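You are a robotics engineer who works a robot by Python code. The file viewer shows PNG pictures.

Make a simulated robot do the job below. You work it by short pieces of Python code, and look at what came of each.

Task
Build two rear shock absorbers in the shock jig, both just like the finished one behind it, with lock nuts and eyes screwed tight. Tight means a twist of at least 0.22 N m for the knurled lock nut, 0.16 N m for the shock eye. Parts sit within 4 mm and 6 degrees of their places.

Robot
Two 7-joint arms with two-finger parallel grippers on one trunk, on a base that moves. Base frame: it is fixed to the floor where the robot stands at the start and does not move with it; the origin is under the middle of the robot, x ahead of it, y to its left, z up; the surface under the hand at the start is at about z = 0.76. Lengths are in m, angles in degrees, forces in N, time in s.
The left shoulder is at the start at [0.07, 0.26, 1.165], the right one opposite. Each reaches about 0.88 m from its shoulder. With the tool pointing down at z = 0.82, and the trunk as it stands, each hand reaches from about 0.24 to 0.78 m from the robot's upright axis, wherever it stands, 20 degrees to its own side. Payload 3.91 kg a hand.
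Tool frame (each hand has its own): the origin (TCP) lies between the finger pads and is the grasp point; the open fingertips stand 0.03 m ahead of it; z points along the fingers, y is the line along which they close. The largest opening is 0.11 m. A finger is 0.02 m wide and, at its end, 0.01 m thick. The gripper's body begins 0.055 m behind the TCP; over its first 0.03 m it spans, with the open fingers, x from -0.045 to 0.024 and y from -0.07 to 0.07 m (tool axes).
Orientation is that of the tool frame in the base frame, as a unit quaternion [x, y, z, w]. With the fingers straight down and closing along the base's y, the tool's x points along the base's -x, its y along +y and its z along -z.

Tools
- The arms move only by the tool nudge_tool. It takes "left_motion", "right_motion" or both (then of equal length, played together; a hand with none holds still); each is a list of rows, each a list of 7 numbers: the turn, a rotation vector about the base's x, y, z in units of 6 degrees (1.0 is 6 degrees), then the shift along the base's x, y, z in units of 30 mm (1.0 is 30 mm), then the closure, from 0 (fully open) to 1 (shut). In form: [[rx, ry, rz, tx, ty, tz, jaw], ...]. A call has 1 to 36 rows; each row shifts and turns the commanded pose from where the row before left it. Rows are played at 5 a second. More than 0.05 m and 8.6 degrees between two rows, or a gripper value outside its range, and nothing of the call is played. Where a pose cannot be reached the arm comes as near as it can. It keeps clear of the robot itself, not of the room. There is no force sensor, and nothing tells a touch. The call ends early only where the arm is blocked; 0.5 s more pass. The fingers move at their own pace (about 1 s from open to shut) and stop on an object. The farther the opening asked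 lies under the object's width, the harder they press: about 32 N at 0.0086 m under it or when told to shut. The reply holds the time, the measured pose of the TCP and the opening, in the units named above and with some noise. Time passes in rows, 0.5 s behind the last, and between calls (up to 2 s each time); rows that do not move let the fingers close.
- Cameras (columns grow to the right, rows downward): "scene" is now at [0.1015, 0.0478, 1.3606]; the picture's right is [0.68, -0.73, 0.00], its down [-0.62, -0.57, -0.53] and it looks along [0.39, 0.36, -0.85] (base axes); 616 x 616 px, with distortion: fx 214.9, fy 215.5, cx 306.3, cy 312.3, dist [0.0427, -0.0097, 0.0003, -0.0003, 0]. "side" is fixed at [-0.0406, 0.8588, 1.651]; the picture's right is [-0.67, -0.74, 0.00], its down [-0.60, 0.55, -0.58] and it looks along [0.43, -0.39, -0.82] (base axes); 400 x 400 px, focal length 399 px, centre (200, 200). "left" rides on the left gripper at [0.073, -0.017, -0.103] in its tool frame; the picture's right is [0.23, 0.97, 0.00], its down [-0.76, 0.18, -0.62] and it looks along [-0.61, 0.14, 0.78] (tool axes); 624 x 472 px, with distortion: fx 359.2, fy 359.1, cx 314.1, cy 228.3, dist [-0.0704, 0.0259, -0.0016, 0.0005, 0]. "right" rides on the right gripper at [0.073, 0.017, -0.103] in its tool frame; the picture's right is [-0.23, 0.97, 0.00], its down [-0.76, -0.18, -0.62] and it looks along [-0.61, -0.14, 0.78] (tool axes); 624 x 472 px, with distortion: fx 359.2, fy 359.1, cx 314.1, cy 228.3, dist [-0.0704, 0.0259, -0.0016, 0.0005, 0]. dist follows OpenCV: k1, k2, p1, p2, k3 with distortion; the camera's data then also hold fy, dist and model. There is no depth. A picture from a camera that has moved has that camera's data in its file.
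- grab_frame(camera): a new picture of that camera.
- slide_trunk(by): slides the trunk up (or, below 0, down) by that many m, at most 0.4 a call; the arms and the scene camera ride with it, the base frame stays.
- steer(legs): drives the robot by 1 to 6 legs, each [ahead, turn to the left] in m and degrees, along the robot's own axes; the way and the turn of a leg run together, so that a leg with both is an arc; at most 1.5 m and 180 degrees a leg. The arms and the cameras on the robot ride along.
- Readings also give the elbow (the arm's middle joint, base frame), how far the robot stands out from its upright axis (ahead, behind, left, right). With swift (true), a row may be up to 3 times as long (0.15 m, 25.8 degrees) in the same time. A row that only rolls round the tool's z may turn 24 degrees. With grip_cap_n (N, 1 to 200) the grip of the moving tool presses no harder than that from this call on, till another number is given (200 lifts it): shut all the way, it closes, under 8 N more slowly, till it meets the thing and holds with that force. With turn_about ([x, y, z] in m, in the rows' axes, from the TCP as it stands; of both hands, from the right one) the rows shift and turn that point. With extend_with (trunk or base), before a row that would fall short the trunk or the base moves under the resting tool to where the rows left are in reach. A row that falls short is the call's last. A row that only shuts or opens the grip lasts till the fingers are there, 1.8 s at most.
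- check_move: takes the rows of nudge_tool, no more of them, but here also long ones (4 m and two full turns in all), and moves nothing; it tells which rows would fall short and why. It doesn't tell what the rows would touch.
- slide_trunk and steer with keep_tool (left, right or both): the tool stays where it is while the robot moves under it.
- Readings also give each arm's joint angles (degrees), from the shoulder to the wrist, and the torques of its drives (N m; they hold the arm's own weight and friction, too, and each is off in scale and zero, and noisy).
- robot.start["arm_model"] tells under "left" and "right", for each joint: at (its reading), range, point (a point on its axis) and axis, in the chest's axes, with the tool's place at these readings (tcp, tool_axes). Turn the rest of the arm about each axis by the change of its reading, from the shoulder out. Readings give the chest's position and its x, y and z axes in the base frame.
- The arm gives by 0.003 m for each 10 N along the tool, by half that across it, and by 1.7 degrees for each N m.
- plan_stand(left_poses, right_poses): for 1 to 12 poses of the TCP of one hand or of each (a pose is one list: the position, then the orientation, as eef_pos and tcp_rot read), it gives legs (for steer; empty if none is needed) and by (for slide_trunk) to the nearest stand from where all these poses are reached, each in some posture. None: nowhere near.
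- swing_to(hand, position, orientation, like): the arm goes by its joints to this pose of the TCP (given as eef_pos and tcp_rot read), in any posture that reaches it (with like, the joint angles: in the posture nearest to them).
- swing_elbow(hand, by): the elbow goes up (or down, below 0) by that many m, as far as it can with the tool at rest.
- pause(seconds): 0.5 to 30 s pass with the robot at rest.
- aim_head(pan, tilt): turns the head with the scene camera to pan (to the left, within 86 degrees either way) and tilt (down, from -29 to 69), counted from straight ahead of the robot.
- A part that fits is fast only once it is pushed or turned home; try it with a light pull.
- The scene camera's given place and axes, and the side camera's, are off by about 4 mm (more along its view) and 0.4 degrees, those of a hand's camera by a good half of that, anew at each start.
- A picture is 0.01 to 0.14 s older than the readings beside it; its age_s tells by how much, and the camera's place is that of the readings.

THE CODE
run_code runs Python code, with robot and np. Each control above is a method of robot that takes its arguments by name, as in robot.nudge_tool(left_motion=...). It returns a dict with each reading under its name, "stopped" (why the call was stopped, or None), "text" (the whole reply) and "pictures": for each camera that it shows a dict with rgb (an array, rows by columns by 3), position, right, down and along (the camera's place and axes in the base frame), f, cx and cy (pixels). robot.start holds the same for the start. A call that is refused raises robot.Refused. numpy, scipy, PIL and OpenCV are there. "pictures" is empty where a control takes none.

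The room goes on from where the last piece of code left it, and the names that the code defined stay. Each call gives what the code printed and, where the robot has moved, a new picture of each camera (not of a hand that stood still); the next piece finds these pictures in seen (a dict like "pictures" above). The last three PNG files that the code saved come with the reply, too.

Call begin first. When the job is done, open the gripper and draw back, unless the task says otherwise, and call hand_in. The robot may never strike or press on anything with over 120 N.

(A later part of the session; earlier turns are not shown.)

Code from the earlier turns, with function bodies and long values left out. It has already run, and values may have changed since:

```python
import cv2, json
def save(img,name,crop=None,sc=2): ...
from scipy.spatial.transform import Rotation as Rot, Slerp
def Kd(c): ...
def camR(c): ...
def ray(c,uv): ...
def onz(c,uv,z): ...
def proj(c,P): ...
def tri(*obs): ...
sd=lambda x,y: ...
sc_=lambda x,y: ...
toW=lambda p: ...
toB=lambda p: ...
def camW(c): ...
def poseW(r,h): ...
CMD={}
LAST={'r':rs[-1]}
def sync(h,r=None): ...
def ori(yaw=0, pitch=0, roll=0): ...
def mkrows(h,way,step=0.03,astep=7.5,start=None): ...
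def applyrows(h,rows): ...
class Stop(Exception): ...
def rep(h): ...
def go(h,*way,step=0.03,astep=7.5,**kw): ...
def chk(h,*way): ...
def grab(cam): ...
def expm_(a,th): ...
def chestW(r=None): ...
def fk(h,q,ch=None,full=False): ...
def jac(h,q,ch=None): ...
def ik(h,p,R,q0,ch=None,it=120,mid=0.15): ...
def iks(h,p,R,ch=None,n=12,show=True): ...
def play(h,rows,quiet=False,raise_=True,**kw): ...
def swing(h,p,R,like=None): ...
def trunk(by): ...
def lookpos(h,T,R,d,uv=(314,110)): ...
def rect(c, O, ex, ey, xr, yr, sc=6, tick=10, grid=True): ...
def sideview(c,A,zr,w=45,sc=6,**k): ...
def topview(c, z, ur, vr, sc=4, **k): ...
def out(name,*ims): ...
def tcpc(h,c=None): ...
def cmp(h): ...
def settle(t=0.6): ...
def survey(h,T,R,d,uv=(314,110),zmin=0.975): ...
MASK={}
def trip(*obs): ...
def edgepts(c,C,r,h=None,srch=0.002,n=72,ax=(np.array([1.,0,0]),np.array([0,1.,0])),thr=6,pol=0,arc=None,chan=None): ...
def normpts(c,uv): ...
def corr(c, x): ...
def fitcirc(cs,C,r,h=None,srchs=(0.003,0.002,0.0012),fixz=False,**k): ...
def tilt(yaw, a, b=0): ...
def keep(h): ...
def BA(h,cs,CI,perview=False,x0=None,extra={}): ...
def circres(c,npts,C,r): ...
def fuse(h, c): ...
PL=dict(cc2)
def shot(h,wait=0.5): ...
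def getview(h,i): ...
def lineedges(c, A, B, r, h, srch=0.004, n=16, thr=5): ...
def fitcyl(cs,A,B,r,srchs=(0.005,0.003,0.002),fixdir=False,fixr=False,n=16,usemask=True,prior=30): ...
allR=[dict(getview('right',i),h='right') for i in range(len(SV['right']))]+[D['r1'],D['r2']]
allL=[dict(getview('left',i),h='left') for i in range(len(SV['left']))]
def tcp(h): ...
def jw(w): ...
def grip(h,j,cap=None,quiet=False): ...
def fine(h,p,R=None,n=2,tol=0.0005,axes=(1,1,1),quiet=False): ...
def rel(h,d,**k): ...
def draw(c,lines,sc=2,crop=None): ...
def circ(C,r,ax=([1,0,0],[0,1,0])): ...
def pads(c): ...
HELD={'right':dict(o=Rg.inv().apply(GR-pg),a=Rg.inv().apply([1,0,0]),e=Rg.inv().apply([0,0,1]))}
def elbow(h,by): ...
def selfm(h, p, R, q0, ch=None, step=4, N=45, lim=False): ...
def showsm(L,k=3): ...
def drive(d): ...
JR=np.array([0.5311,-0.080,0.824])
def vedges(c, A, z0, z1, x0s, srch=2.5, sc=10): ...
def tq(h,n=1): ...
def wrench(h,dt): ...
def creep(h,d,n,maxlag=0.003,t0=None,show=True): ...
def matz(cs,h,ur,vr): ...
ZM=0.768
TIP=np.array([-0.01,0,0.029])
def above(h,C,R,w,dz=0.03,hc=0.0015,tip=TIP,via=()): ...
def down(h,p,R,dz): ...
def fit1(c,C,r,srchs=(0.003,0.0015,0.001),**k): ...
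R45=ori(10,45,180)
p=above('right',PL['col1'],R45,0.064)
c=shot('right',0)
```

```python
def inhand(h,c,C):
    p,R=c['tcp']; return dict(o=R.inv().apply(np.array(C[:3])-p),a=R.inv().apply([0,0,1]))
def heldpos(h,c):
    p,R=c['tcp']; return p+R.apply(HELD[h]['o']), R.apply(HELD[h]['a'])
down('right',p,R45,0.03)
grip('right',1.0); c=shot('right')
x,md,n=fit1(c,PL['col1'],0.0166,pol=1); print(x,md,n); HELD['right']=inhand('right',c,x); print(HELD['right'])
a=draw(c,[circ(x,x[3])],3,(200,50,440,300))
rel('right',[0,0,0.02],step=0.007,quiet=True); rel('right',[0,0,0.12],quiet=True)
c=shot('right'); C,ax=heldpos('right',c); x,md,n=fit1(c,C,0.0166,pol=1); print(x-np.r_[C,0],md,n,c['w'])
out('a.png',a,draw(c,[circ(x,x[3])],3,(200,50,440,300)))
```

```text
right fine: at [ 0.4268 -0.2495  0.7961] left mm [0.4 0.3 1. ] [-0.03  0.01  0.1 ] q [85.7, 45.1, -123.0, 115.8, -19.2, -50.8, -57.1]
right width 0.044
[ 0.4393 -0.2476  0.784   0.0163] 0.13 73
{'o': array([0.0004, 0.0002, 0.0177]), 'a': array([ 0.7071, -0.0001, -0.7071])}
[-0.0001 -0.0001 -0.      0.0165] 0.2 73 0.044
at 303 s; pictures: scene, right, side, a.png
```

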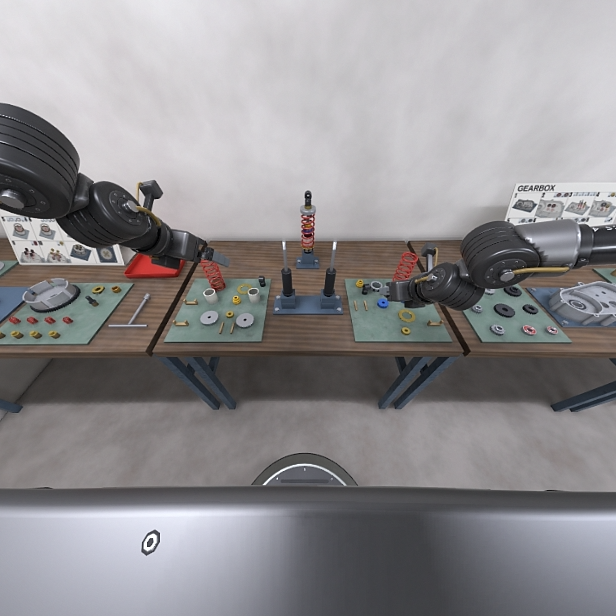

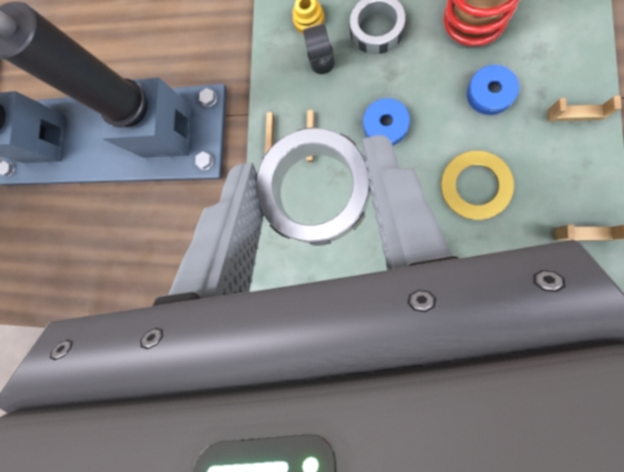

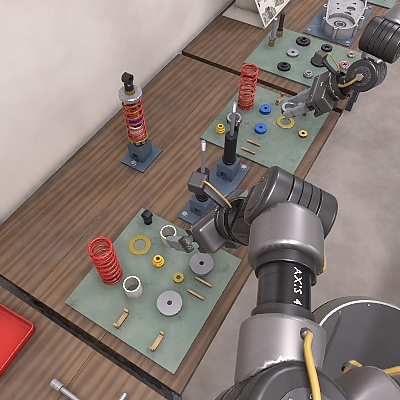

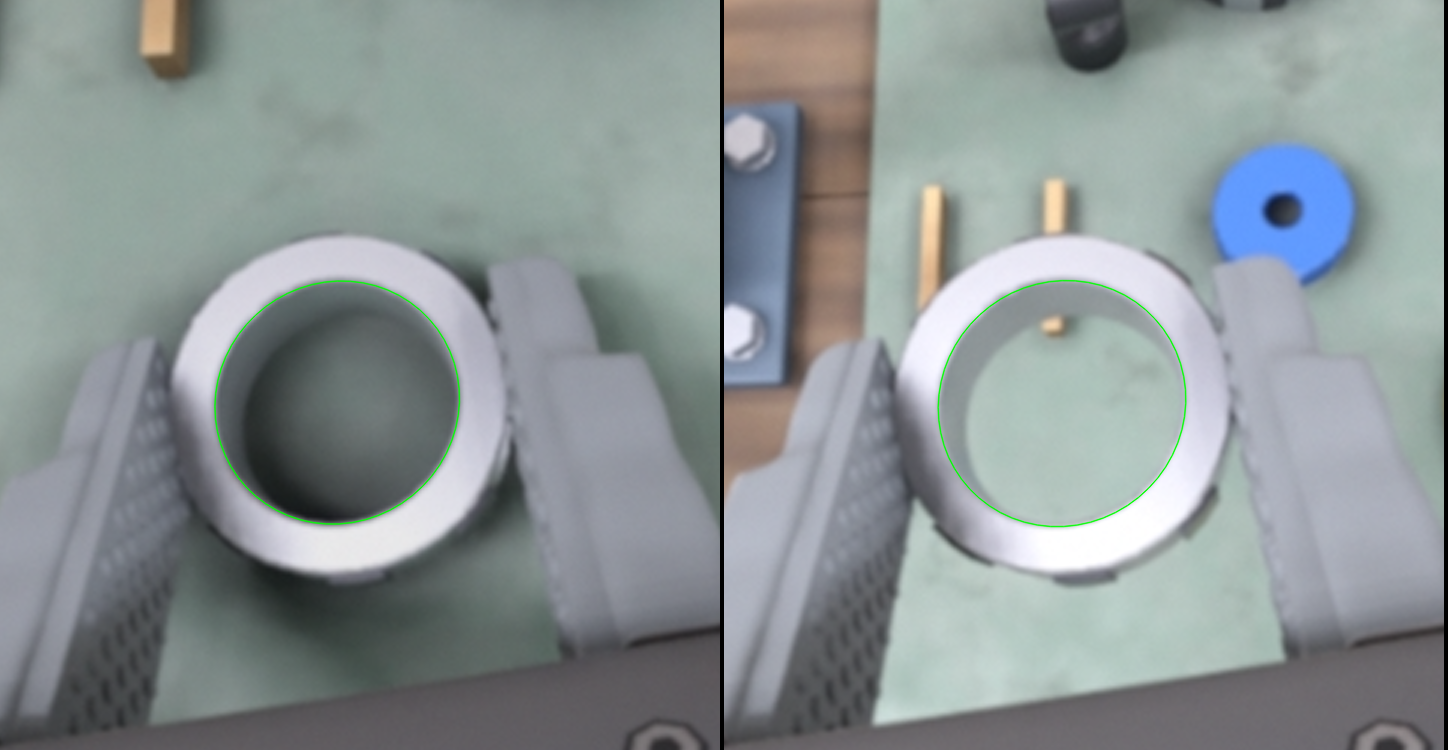

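```python
def level(h,R):
    # turn R the least so that the held part's axis is upright
    return Rot.align_vectors([[0,0,1]],[R.apply(HELD[h]['a'])])[0]*R
def at(h,C,R): return np.array(C,float)-R.apply(HELD[h]['o'])
Rw=level('right',ori(15,45,180))
go('right',(at('right',[0.47,-0.2,1.06],Rw),Rw),(at('right',[JR[0],JR[1],1.055],Rw),Rw),step=0.025); fine('right',at('right',[JR[0],JR[1],1.055],Rw),Rw)
Ro=ori(-55,70,-90); po=lookpos('left',[JR[0],JR[1],0.93],Ro,0.30); print(po)
go('left',(po+[-0.02,0.05,0.05],ori(-40,55,-130)),(po,Ro),step=0.02,astep=5)
c=shot('right'); cl=shot('left',0); C,ax=heldpos('right',c); print(C,ax)
out('a.png',sideview(cl,JR,(980,1100),50,7),draw(c,[circ(C,0.0165),circ(np.r_[JR[:2],1.024],0.0045),circ(np.r_[JR[:2],0.921],0.0157)],3,(200,50,440,300)))
```

```text
right p [ 0.5174 -0.0861  1.0662] err mm [-1.3 -2.9 -1. ] rot err [ 0.  -0.2 -0.1] w 0.044 q [118.0, 18.7, -110.7, 101.9, -56.2, -18.3, -22.8]
right fine: at [ 0.5196 -0.0815  1.0661] left mm [-0.9 -1.7  1.1] [0.08 0.08 0.01] q [117.9, 17.9, -110.5, 101.1, -56.3, -18.1, -22.7]
[0.4573 0.0756 0.9847]
left p [0.4549 0.0734 0.9867] err mm [-2.4 -2.2  2. ] rot err [-0.2  0.5 -0.3] w 0.1097 q [78.8, 43.6, -91.7, 114.0, -12.4, -17.9, -5.3]
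[ 0.532  -0.0785  1.0539] [-0.0013  0.0013  1.    ]
at 314 s; pictures: scene, right, left, side, a.png
```

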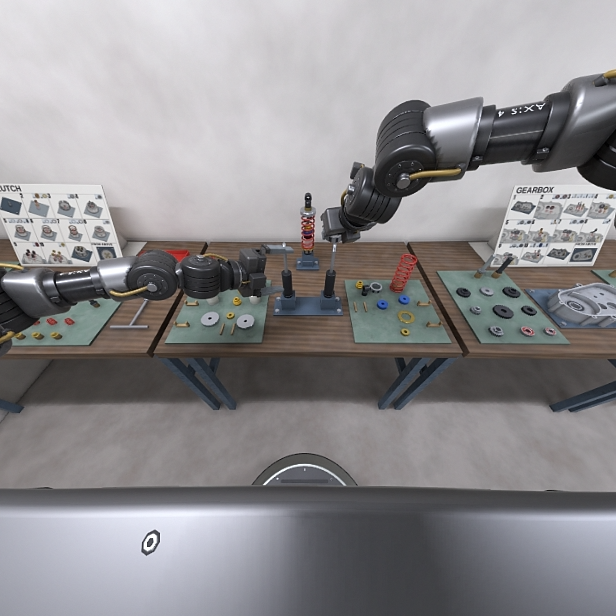

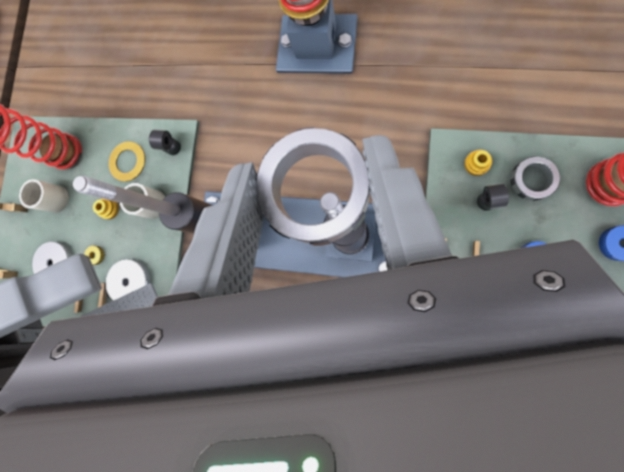

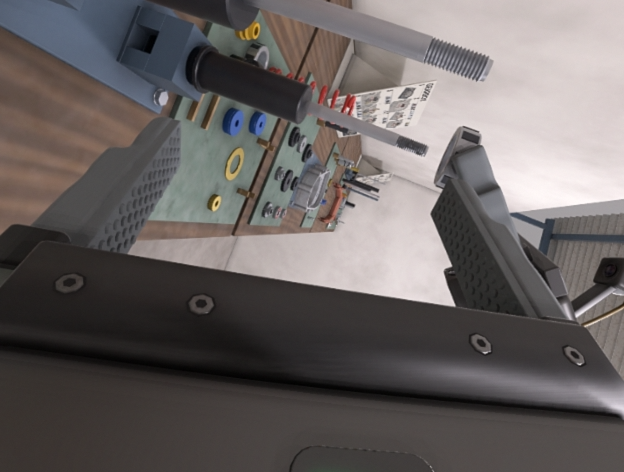

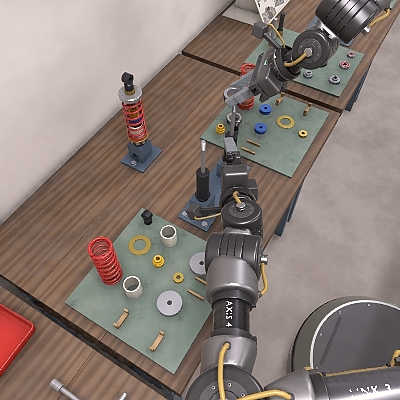

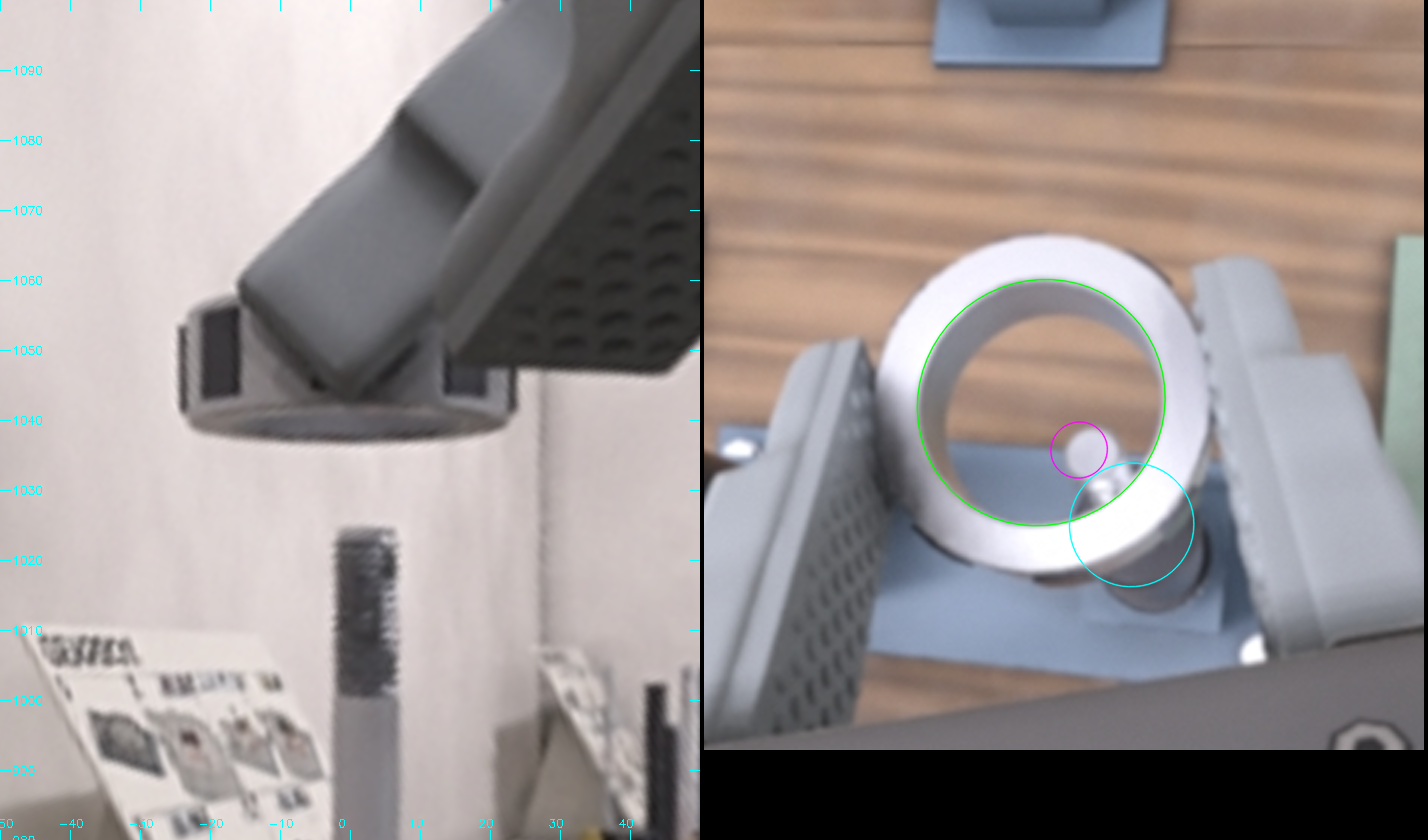

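```python
go('right',(at('right',[JR[0]-0.001,JR[1]-0.001,0.965],Rw),Rw),step=0.012)
for i in range(6):
    settle(0.5); print(np.round((tcp('right')[0]-CMD['right'][0])*1e3,1),np.round((tcp('left')[0]-CMD['left'][0])*1e3,1))
c2=shot('right',0); cl2=shot('left',0); C,ax=heldpos('right',c2); print(C)
out('a.png',sideview(cl2,JR,(880,1040),60,6),draw(c2,[circ(C,0.0165),circ(np.r_[JR[:2],1.024],0.0045),circ(np.r_[JR[:2],0.921],0.0157)],3,(200,50,440,300)))
print(fit1(c,[0.5293,-0.0818,1.024],0.0038,srchs=(0.0015,0.001)))
print(vedges(cl2,JR,845,865,(-14.7,16.7)),vedges(cl2,JR,890,915,(-14.5,16.9)),vedges(cl2,JR,980,998,(-2.7,7)))
```

```text
right p [ 0.5149 -0.0873  0.9754] err mm [-2.8 -3.1 -1.8] rot err [-0.  -0.1  0.1] w 0.044 q [107.3, 18.5, -114.1, 102.8, -50.5, -29.6, -25.3]
[-1.6 -2.  -2.1] [-1.4 -1.7  1.9]
[-1.7 -1.9 -2. ] [-1.5 -1.7  1.9]
[-1.6 -2.  -2. ] [-1.5 -1.7  1.9]
[-1.6 -2.  -2. ] [-1.5 -1.7  1.9]
[-1.6 -2.  -2. ] [-1.5 -1.7  1.9]
[-1.7 -1.9 -2. ] [-1.5 -1.7  1.9]
[ 0.5285 -0.0829  0.963 ]
(array([ 0.5305, -0.0822,  1.024 ,  0.0041]), 0.1, 73)
(array([-16.3,  17.4]), 0.55, array([-0.9659, -0.2589,  0.    ])) (array([-13.4,  17.6]), 2.1, array([-0.9659, -0.2589,  0.    ])) (array([-2.7,  7. ]), 2.15, array([-0.9659, -0.2589,  0.    ]))
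at 319 s; pictures: scene, right, side, a.png
```

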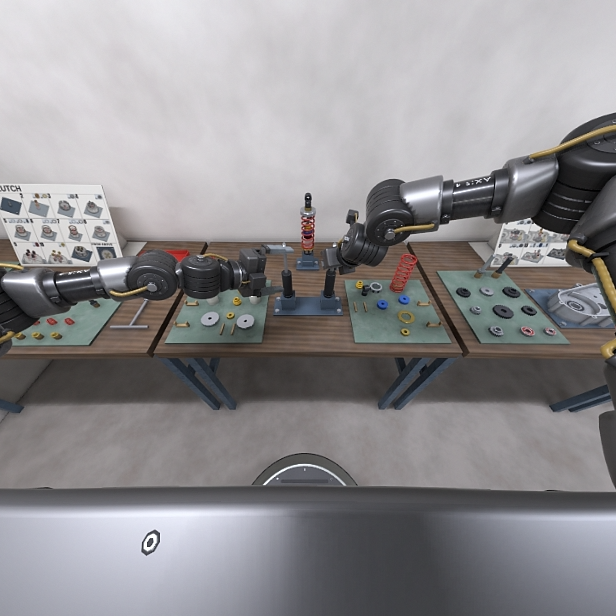

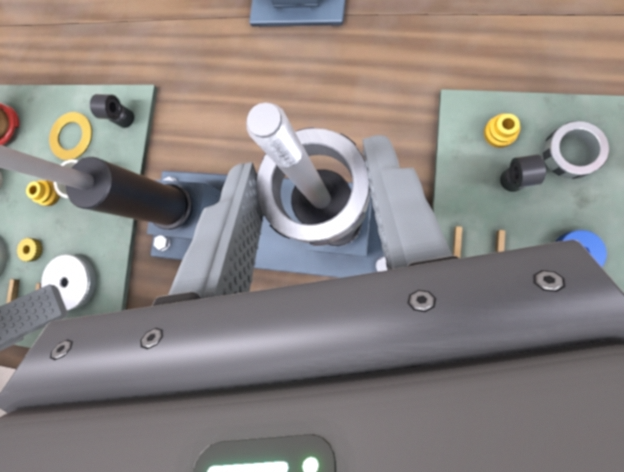

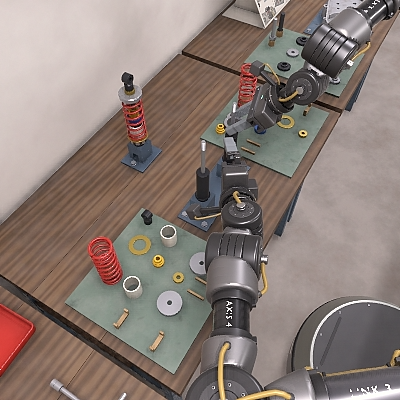

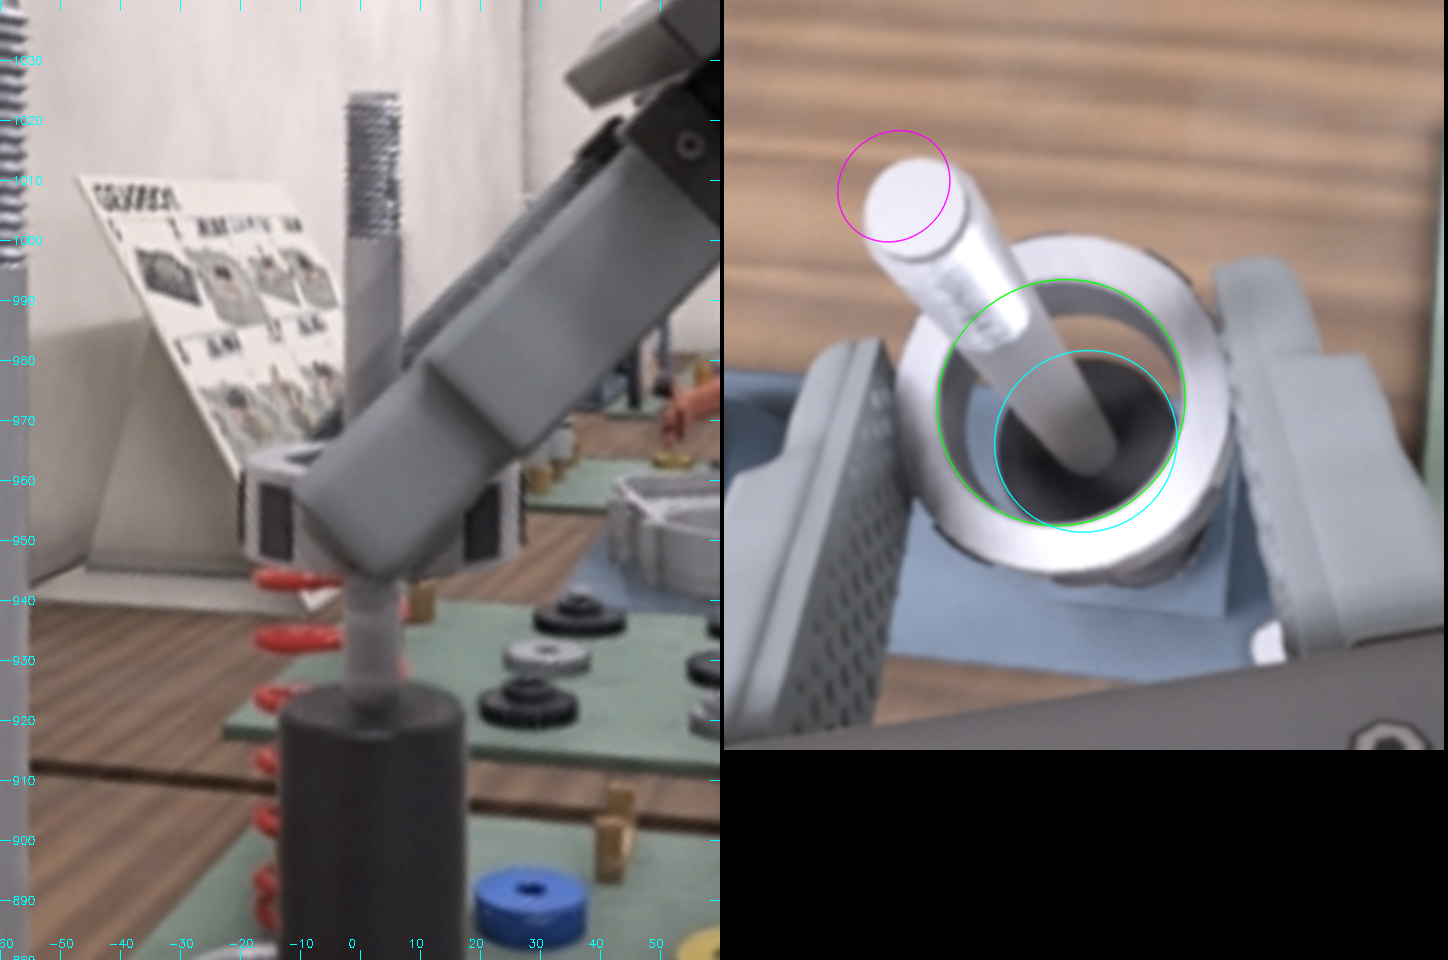

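```python
AX={'R':np.array([0.5302,-0.0815]),'L':np.array([0.5308,0.0593])}; ZT=1.024; ZB=0.921
def rodtip(c,A):
    x,md,n=fit1(c,[A[0],A[1],ZT],0.0041,srchs=(0.002,0.0012,0.0007),pol=-1); return x,md,n
Ctar=np.r_[AX['R'],0.941]
C,_=heldpos('right',c2); rel('right',Ctar-C,step=0.006,quiet=True)
c=shot('right'); cl=shot('left',0); C,ax=heldpos('right',c); print(C,ax)
xt=rodtip(c,AX['R']); print(xt)
xb=fit1(c,np.r_[AX['R'],ZB-0.0005],0.0157,srchs=(0.0015,0.001),pol=1); print(xb)
print(vedges(cl,JR,890,915,(-13.5,17.7)),vedges(cl,JR,930,937,(-21.5,25.5)))
out('a.png',sideview(cl,JR,(890,970),40,8),draw(c,[circ(C,0.0165),circ(xt[0],xt[0][3]),circ(xb[0],xb[0][3])],3,(160,0,440,300)))
```

```text
[ 0.531  -0.0816  0.9424] [-0.0013 -0.0009  1.    ]
(array([ 0.5302, -0.0821,  1.024 ,  0.004 ]), 0.12, 73)
(array([ 0.5314, -0.0804,  0.9205,  0.0153]), 0.48, 54)
(array([-13.4,  17.6]), 2.1, array([-0.9659, -0.2589,  0.    ])) (array([-21.7,  25.4]), 1.85, array([-0.9659, -0.2589,  0.    ]))
at 320 s; pictures: scene, right, side, a.png
```

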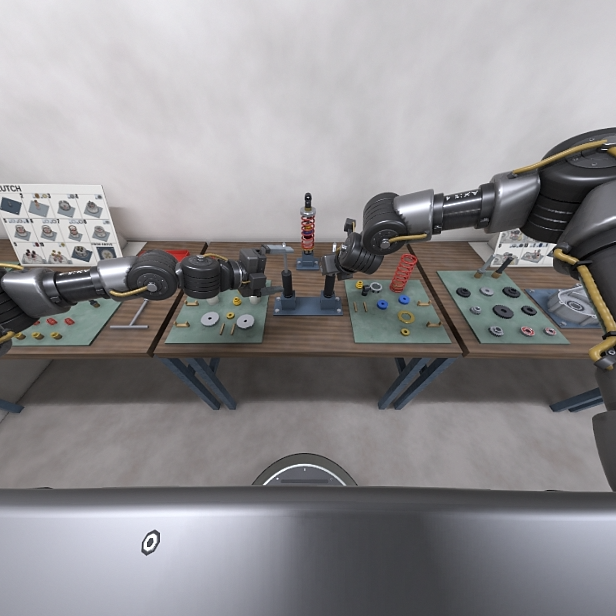

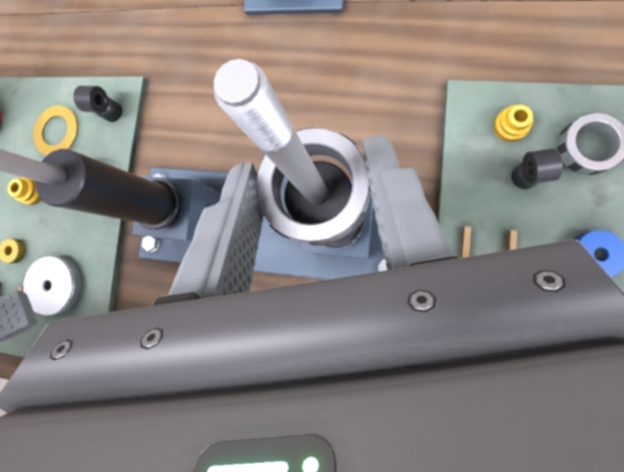

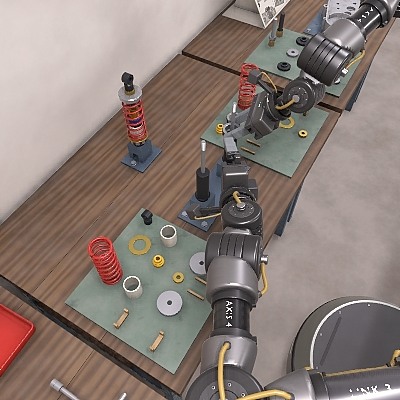

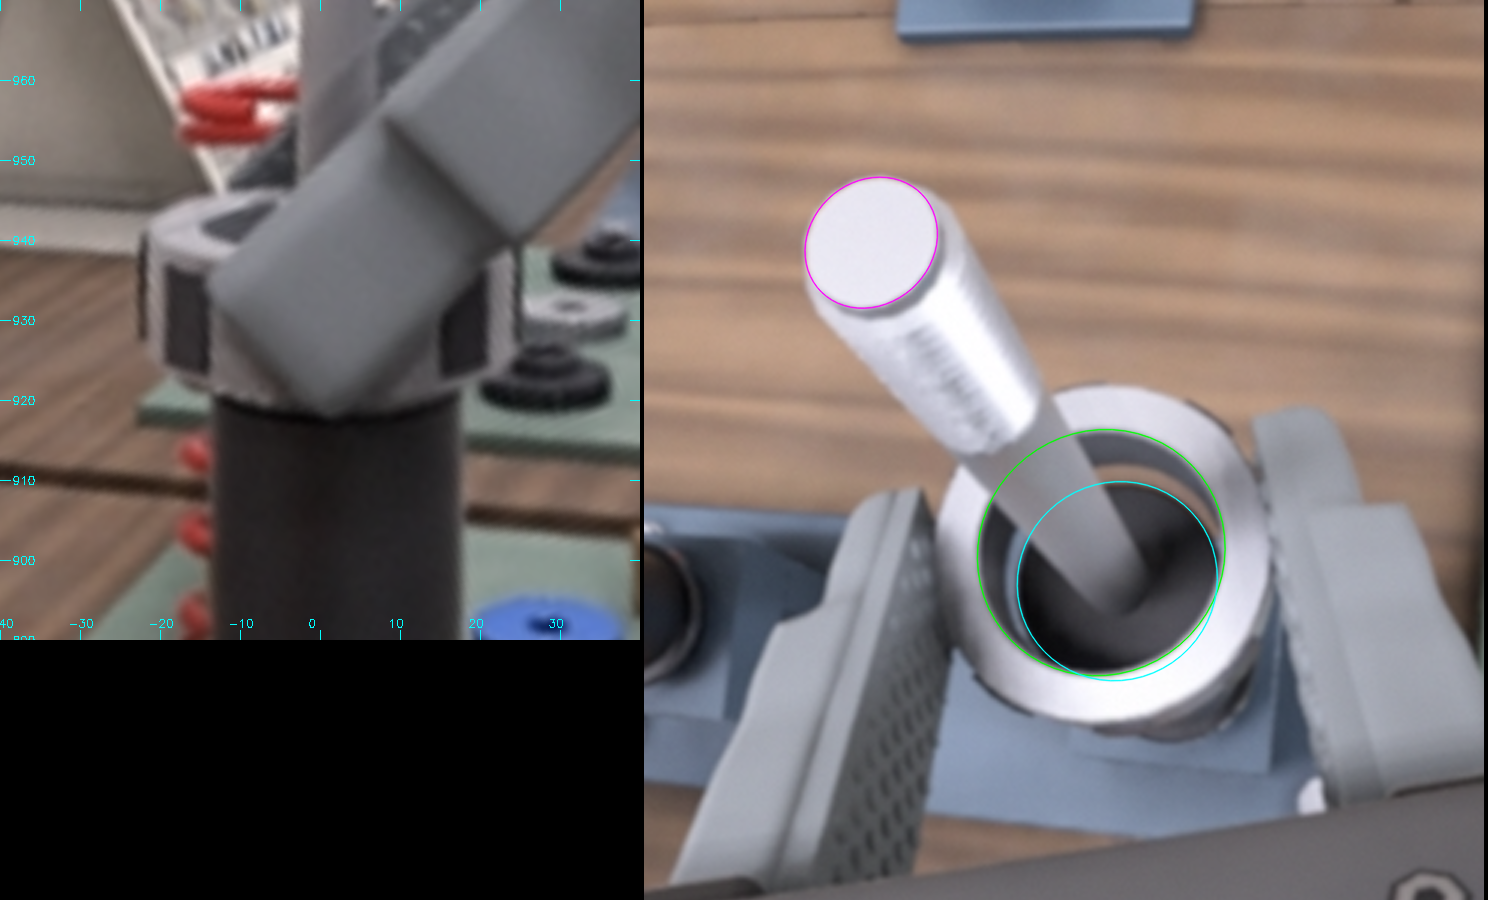

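```python
ok=creep('right',[0,0,-0.003],5,maxlag=0.004)
if ok: ok=creep('right',[0,0,-0.008],8,maxlag=0.004)
cl=shot('left',0); c=shot('right',0); print(heldpos('right',c))
out('a.png',sideview(cl,JR,(810,1050),70,4))
```

```text
0 p [ 0.518  -0.0851  0.9513] lag [0.5 0.3 0.3] F [ 0.5 -1.8  1.4] w 0.044
1 p [ 0.5169 -0.085   0.9482] lag [1.6 0.2 0.3] F [ 2.8  1.1 -0.2] w 0.044
2 p [ 0.5183 -0.0845  0.9451] lag [ 0.3 -0.3  0.4] F [-0.  -2.1  1.1] w 0.044
3 p [ 0.5183 -0.0846  0.9421] lag [ 0.2 -0.2  0.5] F [-0.8 -2.2  0.9] w 0.044
4 p [ 0.5184 -0.0838  0.9385] lag [ 0.2 -1.   1. ] F [-1.  -3.   0.6] w 0.044
0 p [ 0.518  -0.0849  0.931 ] lag [ 0.4  1.1 -0.5] F [0.9 0.5 0.2] w 0.044
1 p [ 0.5164 -0.0858  0.9228] lag [ 2.   1.9 -0.2] F [ 4.   4.8 -0.5] w 0.044
2 p [ 0.518  -0.0863  0.9144] lag [0.4 2.5 0.1] F [ 1.3  1.4 -2. ] w 0.044
3 p [ 0.5175 -0.0854  0.9076] lag [ 0.9  1.5 -1.1] F [1.5 0.4 0.3] w 0.044
4 p [ 0.5172 -0.0854  0.8999] lag [ 1.2  1.6 -1.4] F [ 3.5  5.2 -0.6] w 0.044
5 p [ 0.5184 -0.0852  0.8924] lag [ 0.   1.4 -1.8] F [ 4.4  4.5 -2.5] w 0.044
6 p [ 0.5171 -0.0859  0.8841] lag [ 1.3  2.1 -1.6] F [ 3.2  5.8 -1.7] w 0.044
7 p [ 0.5169 -0.0837  0.8762] lag [ 1.5 -0.1 -1.6] F [ 2.8  2.1 -0.3] w 0.044
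(array([ 0.5294, -0.0805,  0.864 ]), array([-0.0028, -0.0022,  1.    ]))
at 329 s; pictures: scene, right, side, a.png
```

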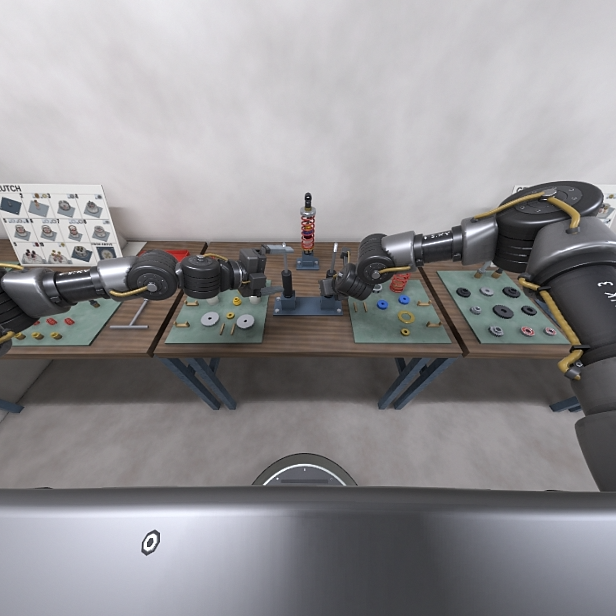

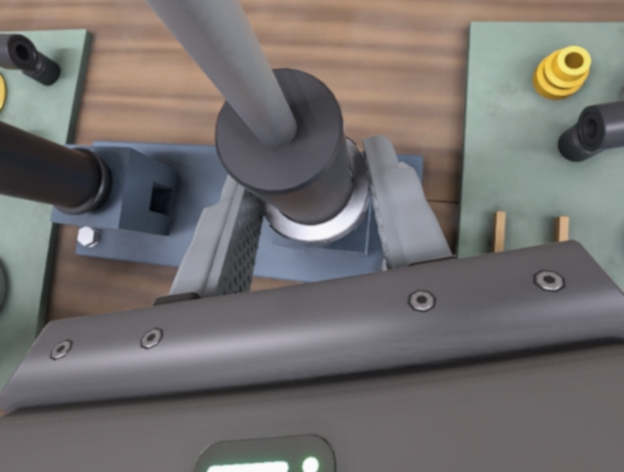

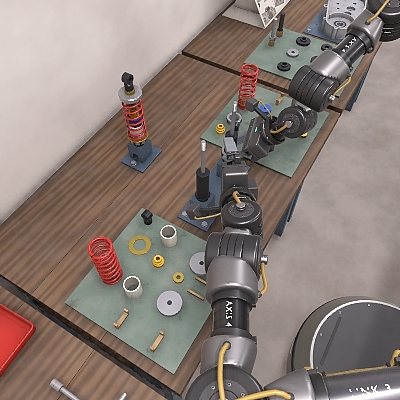

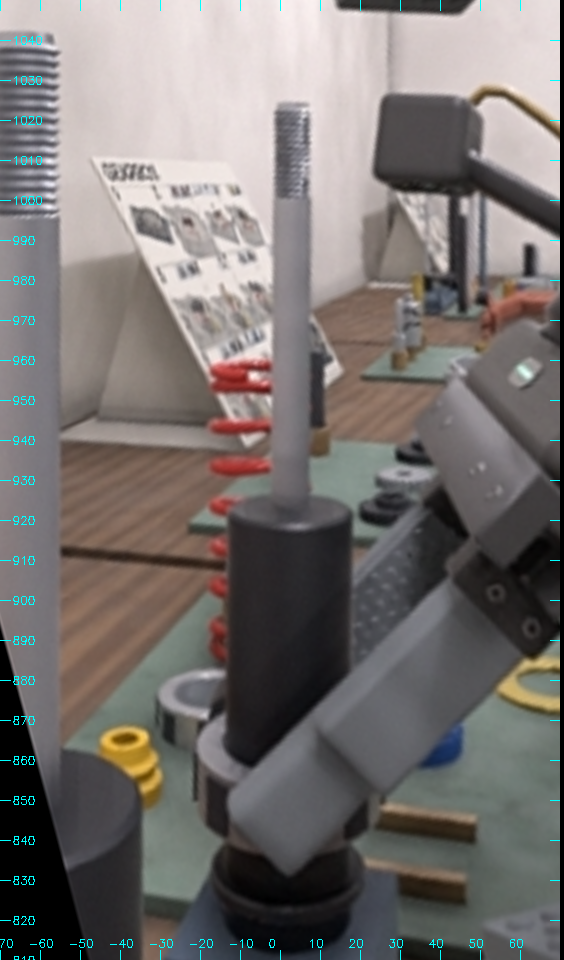

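```python
rel('right',[0.0005,0,-0.008],quiet=True)
creep('right',[0,0,-0.0025],8,maxlag=0.005)
cl=shot('left',0); c=shot('right',0); print(heldpos('right',c))
out('a.png',sideview(cl,JR,(800,880),45,8))
```

```text
0 p [ 0.5184 -0.0847  0.8652] lag [-0.4 -0.5 -0.1] F [ 1.2 -0.3  0.5] w 0.044
1 p [ 0.5179 -0.0846  0.8633] lag [ 0.1 -0.6 -0.7] F [3.  4.5 0. ] w 0.044
2 p [ 0.5178 -0.0844  0.863 ] lag [ 0.2 -0.8 -2.9] F [1.5 3.7 5.1] w 0.044
3 p [ 0.5177 -0.0853  0.8632] lag [ 0.3  0.1 -5.6] F [-1.8 -1.6  9.2] w 0.044
(array([ 0.5302, -0.082 ,  0.8511]), array([-0.0086, -0.0095,  0.9999]))
at 331 s; pictures: scene, right, side, a.png
```

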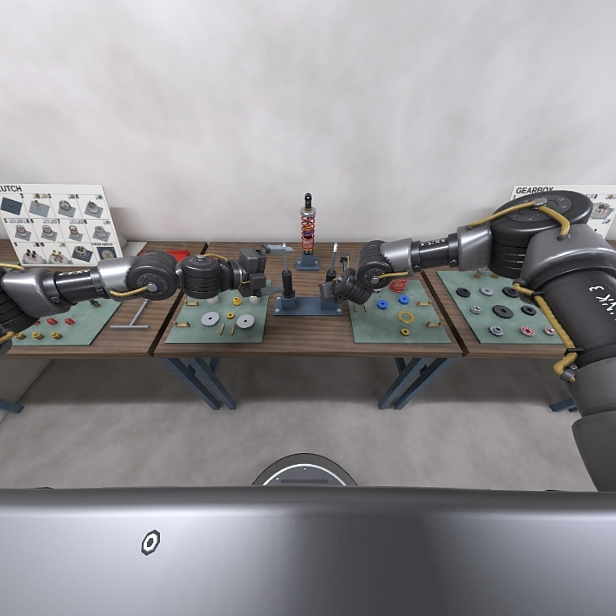

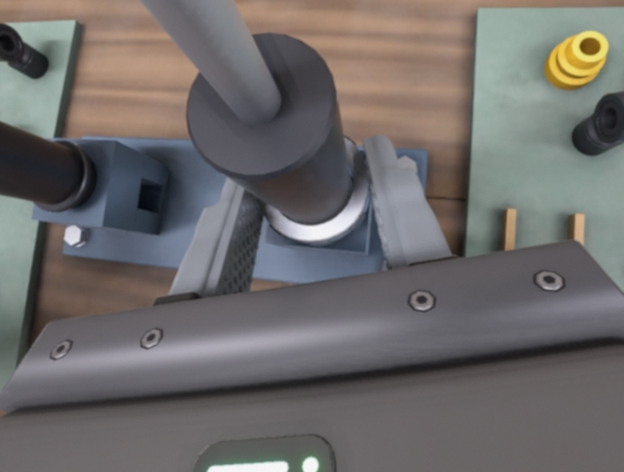

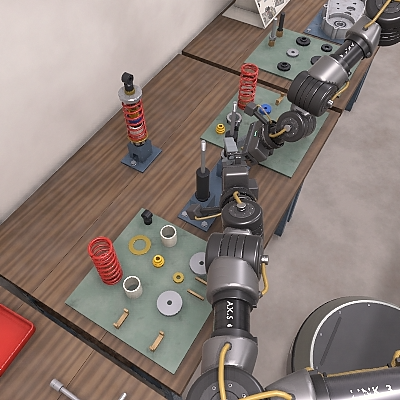

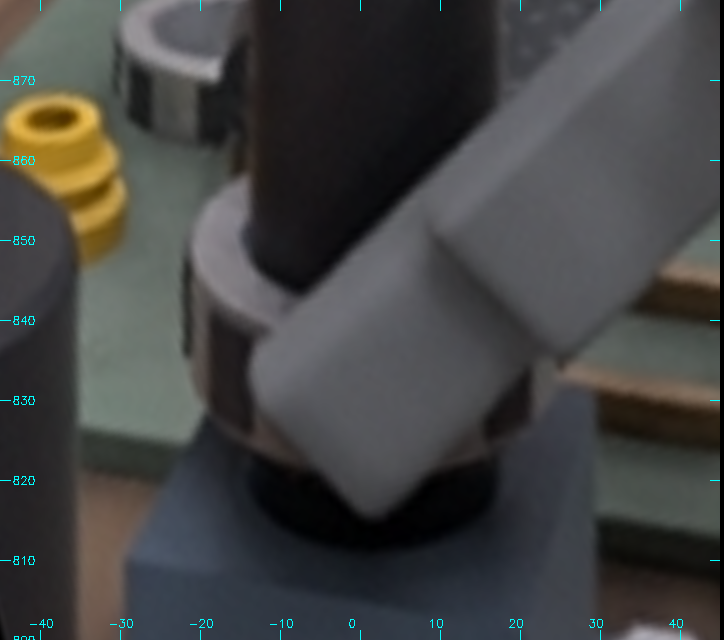

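```python
def back(h,d=0.06,up=0.03):
    z=CMD[h][1].apply([0,0,1]); z[2]=0; z/=np.linalg.norm(z); rel(h,-z*0.02+[0,0,0.005],step=0.008,quiet=True); rel(h,-z*(d-0.02)+[0,0,up],step=0.015,quiet=True)
rel('right',[0,0,0.005],quiet=True); grip('right',jw(0.064)); back('right',0.07,0.05)
go('right',([0.45,-0.22,1.0],),quiet=True)
cl=shot('left'); out('a.png',sideview(cl,JR,(800,880),45,8))
for du in(-0.02,-0.05):
  for zc in(1.15,1.22):
    ch=(np.array([du,0.008,zc]),np.eye(3)); print('base',du,'trunk',zc)
    for nm,h,p,R in(('jig low','right',[0.518,-0.084,0.862],ori(15,45,180)),('jig hi','right',[0.518,-0.084,1.07],ori(15,45,180)),('jigL low','right',[0.518,0.055,0.862],ori(25,45,180)),('pick near','right',[0.427,-0.25,0.797],ori(10,45,180)),('col2 top','right',[0.6147,-0.2745,0.80],ori(265)),('washL','left',[0.609,0.235,0.80],ori(90)),('eyeL','left',[0.634,0.168,0.815],ori(180)),('nut jig','left',[0.531,0.06,1.04],ori(180))):
        q,e,m=ik(h,np.array(p),R,[100,30,-115,100,-55,-10,-30],ch,80); print('  ',nm,np.round(q),round(e,3),round(m))
```

```text
right width 0.0644
base -0.02 trunk 1.15
   jig low [  91.   19. -110.  120.  -66.  -53.   -9.] 0.0 18
   jig hi [ 126.   19. -109.  126.  -66.  -22.    2.] 0.0 18
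   jigL low [  86.    4. -102.  105.  -64.  -50.  -22.] 0.0 20
   pick near [ 47.  58. -80. 135. -30. -67. -73.] 0.0 9
   col2 top [  92.   22. -119.   63.  -66.   14. -131.] 0.0 18
   washL [  93.   17. -118.   65.  -65.   14. -130.] 0.0 19
   eyeL [  91.    5. -115.   49.  -71.   17.  -43.] 0.0 13
   nut jig [ 123.    2. -118.   83.  -67.   36.   -9.] 0.0 17
base -0.02 trunk 1.22
   jig low [ 66.  26. -91. 113. -57. -64. -42.] 0.0 27
   jig hi [ 116.   17. -112.  127.  -66.  -33.    3.] 0.0 17
   jigL low [ 64.   9. -88.  99. -53. -62. -54.] 0.0 31
   pick near [  34.   56.  -86.  125.   13.  -61. -112.] 0.0 19
   col2 top [  84.   19. -118.   54.  -62.   12. -136.] 0.0 22
   washL [  84.   15. -117.   56.  -62.   11. -134.] 0.0 22
   eyeL [  81.    2. -112.   36.  -70.   12.  -52.] 0.0 14
   nut jig [ 115.    3. -116.   85.  -67.   27.   -8.] 0.0 17
base -0.05 trunk 1.15
   jig low [  86.   22. -102.  114.  -63.  -52.  -23.] 0.0 21
   jig hi [ 122.   20. -107.  120.  -65.  -22.   -6.] 0.0 19
   jigL low [ 81.   7. -95. 100. -61. -50. -35.] 0.0 23
   pick near [ 52.  56. -81. 130. -35. -63. -69.] 0.0 14
   col2 top [  92.   16. -124.   50.  -64.   22. -137.] 0.0 20
   washL [  92.   12. -123.   52.  -64.   21. -135.] 0.0 20
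   eyeL [  90.   -3. -130.   31.  -67.   33.  -48.] 0.0 17
   nut jig [ 122.   -1. -121.   74.  -68.   39.  -16.] 0.0 16
base -0.05 trunk 1.22
   jig low [ 65.  27. -87. 107. -50. -61. -52.] 0.0 34
   jig hi [ 113.   19. -109.  120.  -65.  -32.   -6.] 0.0 19
   jigL low [ 65.  10. -87.  94. -47. -58. -62.] 0.0 33
   pick near [  39.   55.  -85.  121.    1.  -59. -101.] 0.0 23
   col2 top [  83.   12. -126.   39.  -60.   23. -140.] 0.0 21
   washL [  83.    8. -124.   41.  -60.   21. -139.] 0.0 23
   eyeL [  83.   -7. -144.   25.  -53.   42.  -40.] 0.0 3
   nut jig [ 113.    0. -118.   76.  -68.   30.  -14.] 0.0 16
at 336 s; pictures: scene, right, side, a.png
```

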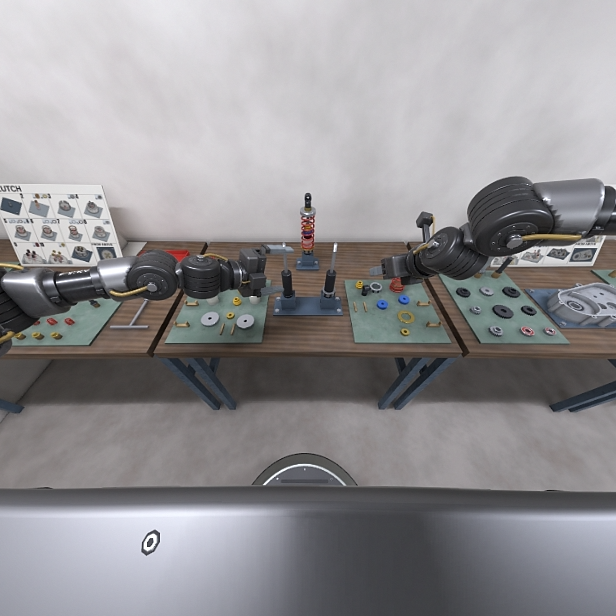

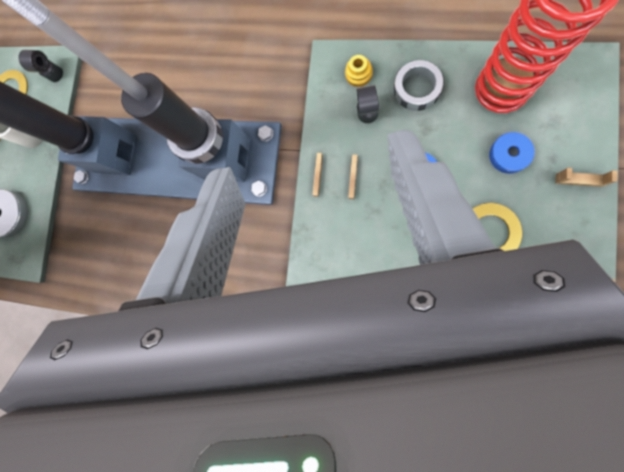

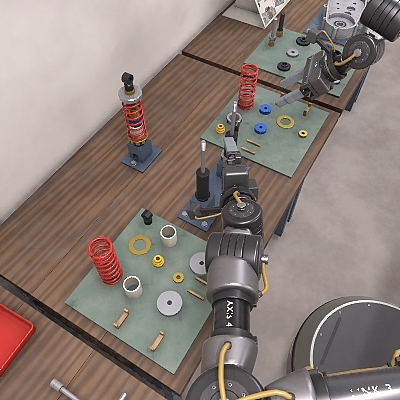

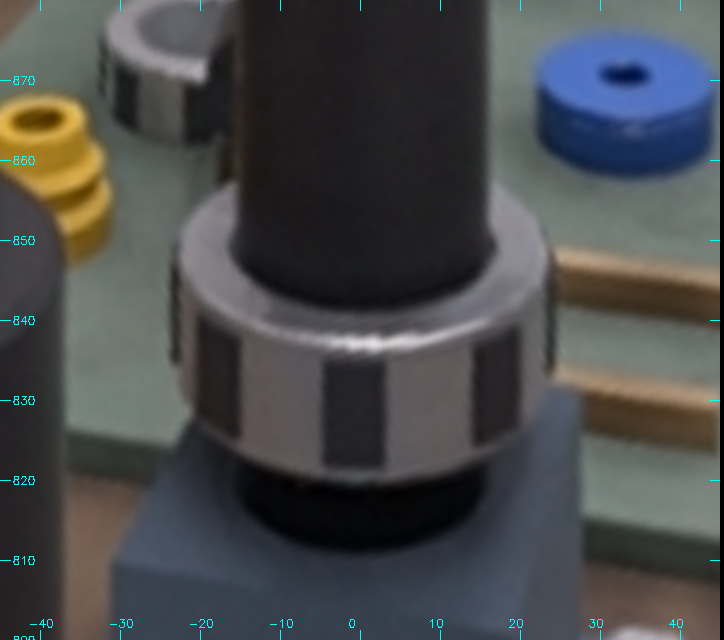

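```python
go('left',([0.42,0.16,1.04],ori(-45,55,-130)),([0.38,0.27,1.07],ori(-10,15,180)),step=0.02,astep=5,quiet=True)
go('right',([0.42,-0.26,1.04],ori(10,20,200)),step=0.02,astep=5,quiet=True)
trunk(1.19-LAST['r']['chest position'][2]); drive(0.09)
Rt=ori(262)
go('right',([0.58,-0.26,1.0],Rt,jw(0.064)),step=0.025,astep=6)
c=shot('right'); 
out('a.png',topview(c,0.92,(560,700),(-420,-280),5),topview(c,0.784,(560,700),(-340,-200),5)); print(c['position'])
```

```text
[-0.2239, 0.2142, 1.1906] None
base [-0.0418  0.0069  0.    ] 16.5 None
right p [ 0.5808 -0.2617  0.9982] err mm [ 0.8 -1.7 -1.8] rot err [ 0.  -0.  -0.1] w 0.0644 q [113.7, 20.5, -127.3, 75.4, -67.8, 28.4, -119.1]
[ 0.61   -0.1913  1.1031]
at 349 s; pictures: scene, right, left, side, a.png
```

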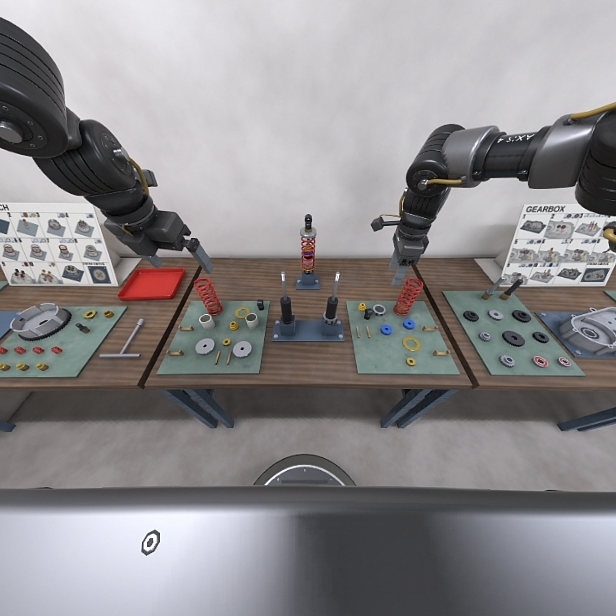

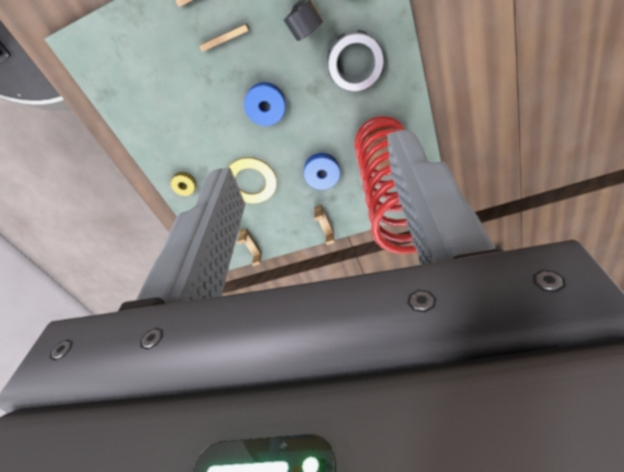

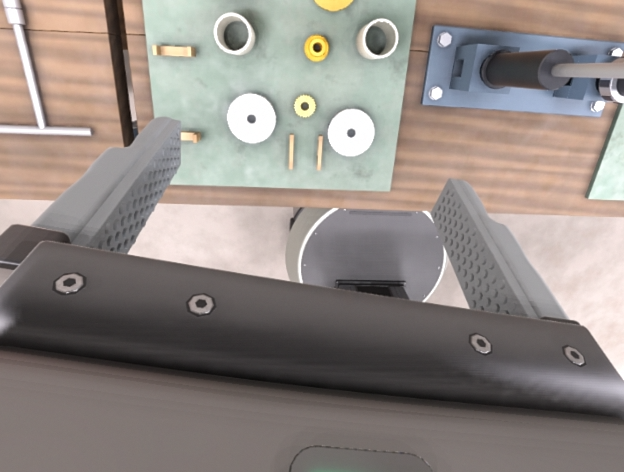

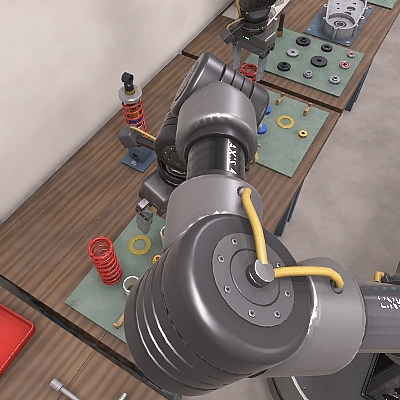

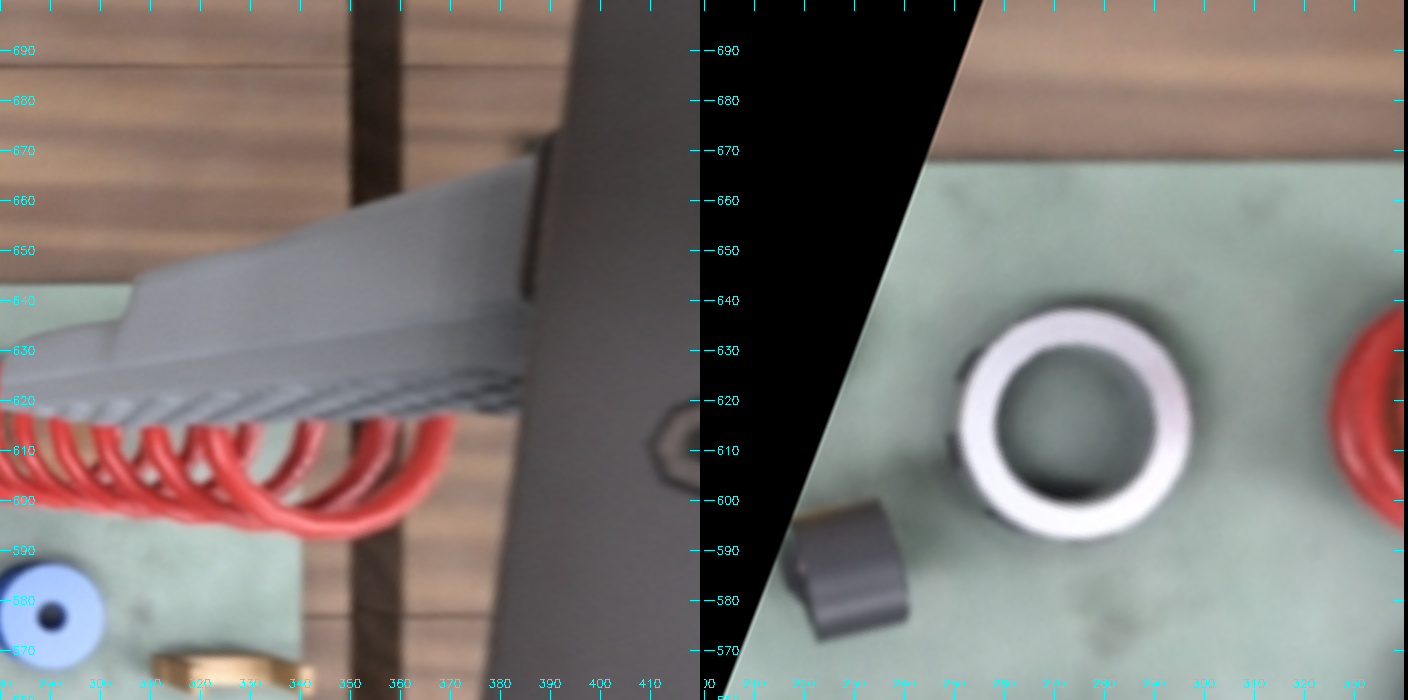

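```python
Rt=tilt(264,-6); TOP=np.array([0,0,0.029])
p=above('right',PL['col2'],Rt,0.062,dz=0.08,hc=0.004,tip=TOP)
rel('right',[0,0,-0.05],step=0.012,quiet=True); c=shot('right')
out('a.png',draw(c,[circ(PL['col2'],0.023)]+pads(c),2))
```

```text
right fine: at [ 0.6148 -0.2713  0.8806] left mm [ 0.2 -0.2  0.2] [0.04 0.31 0.22] q [98.9, 13.1, -130.4, 57.8, -65.6, 23.2, -127.5]
at 355 s; pictures: scene, right, side, a.png
```

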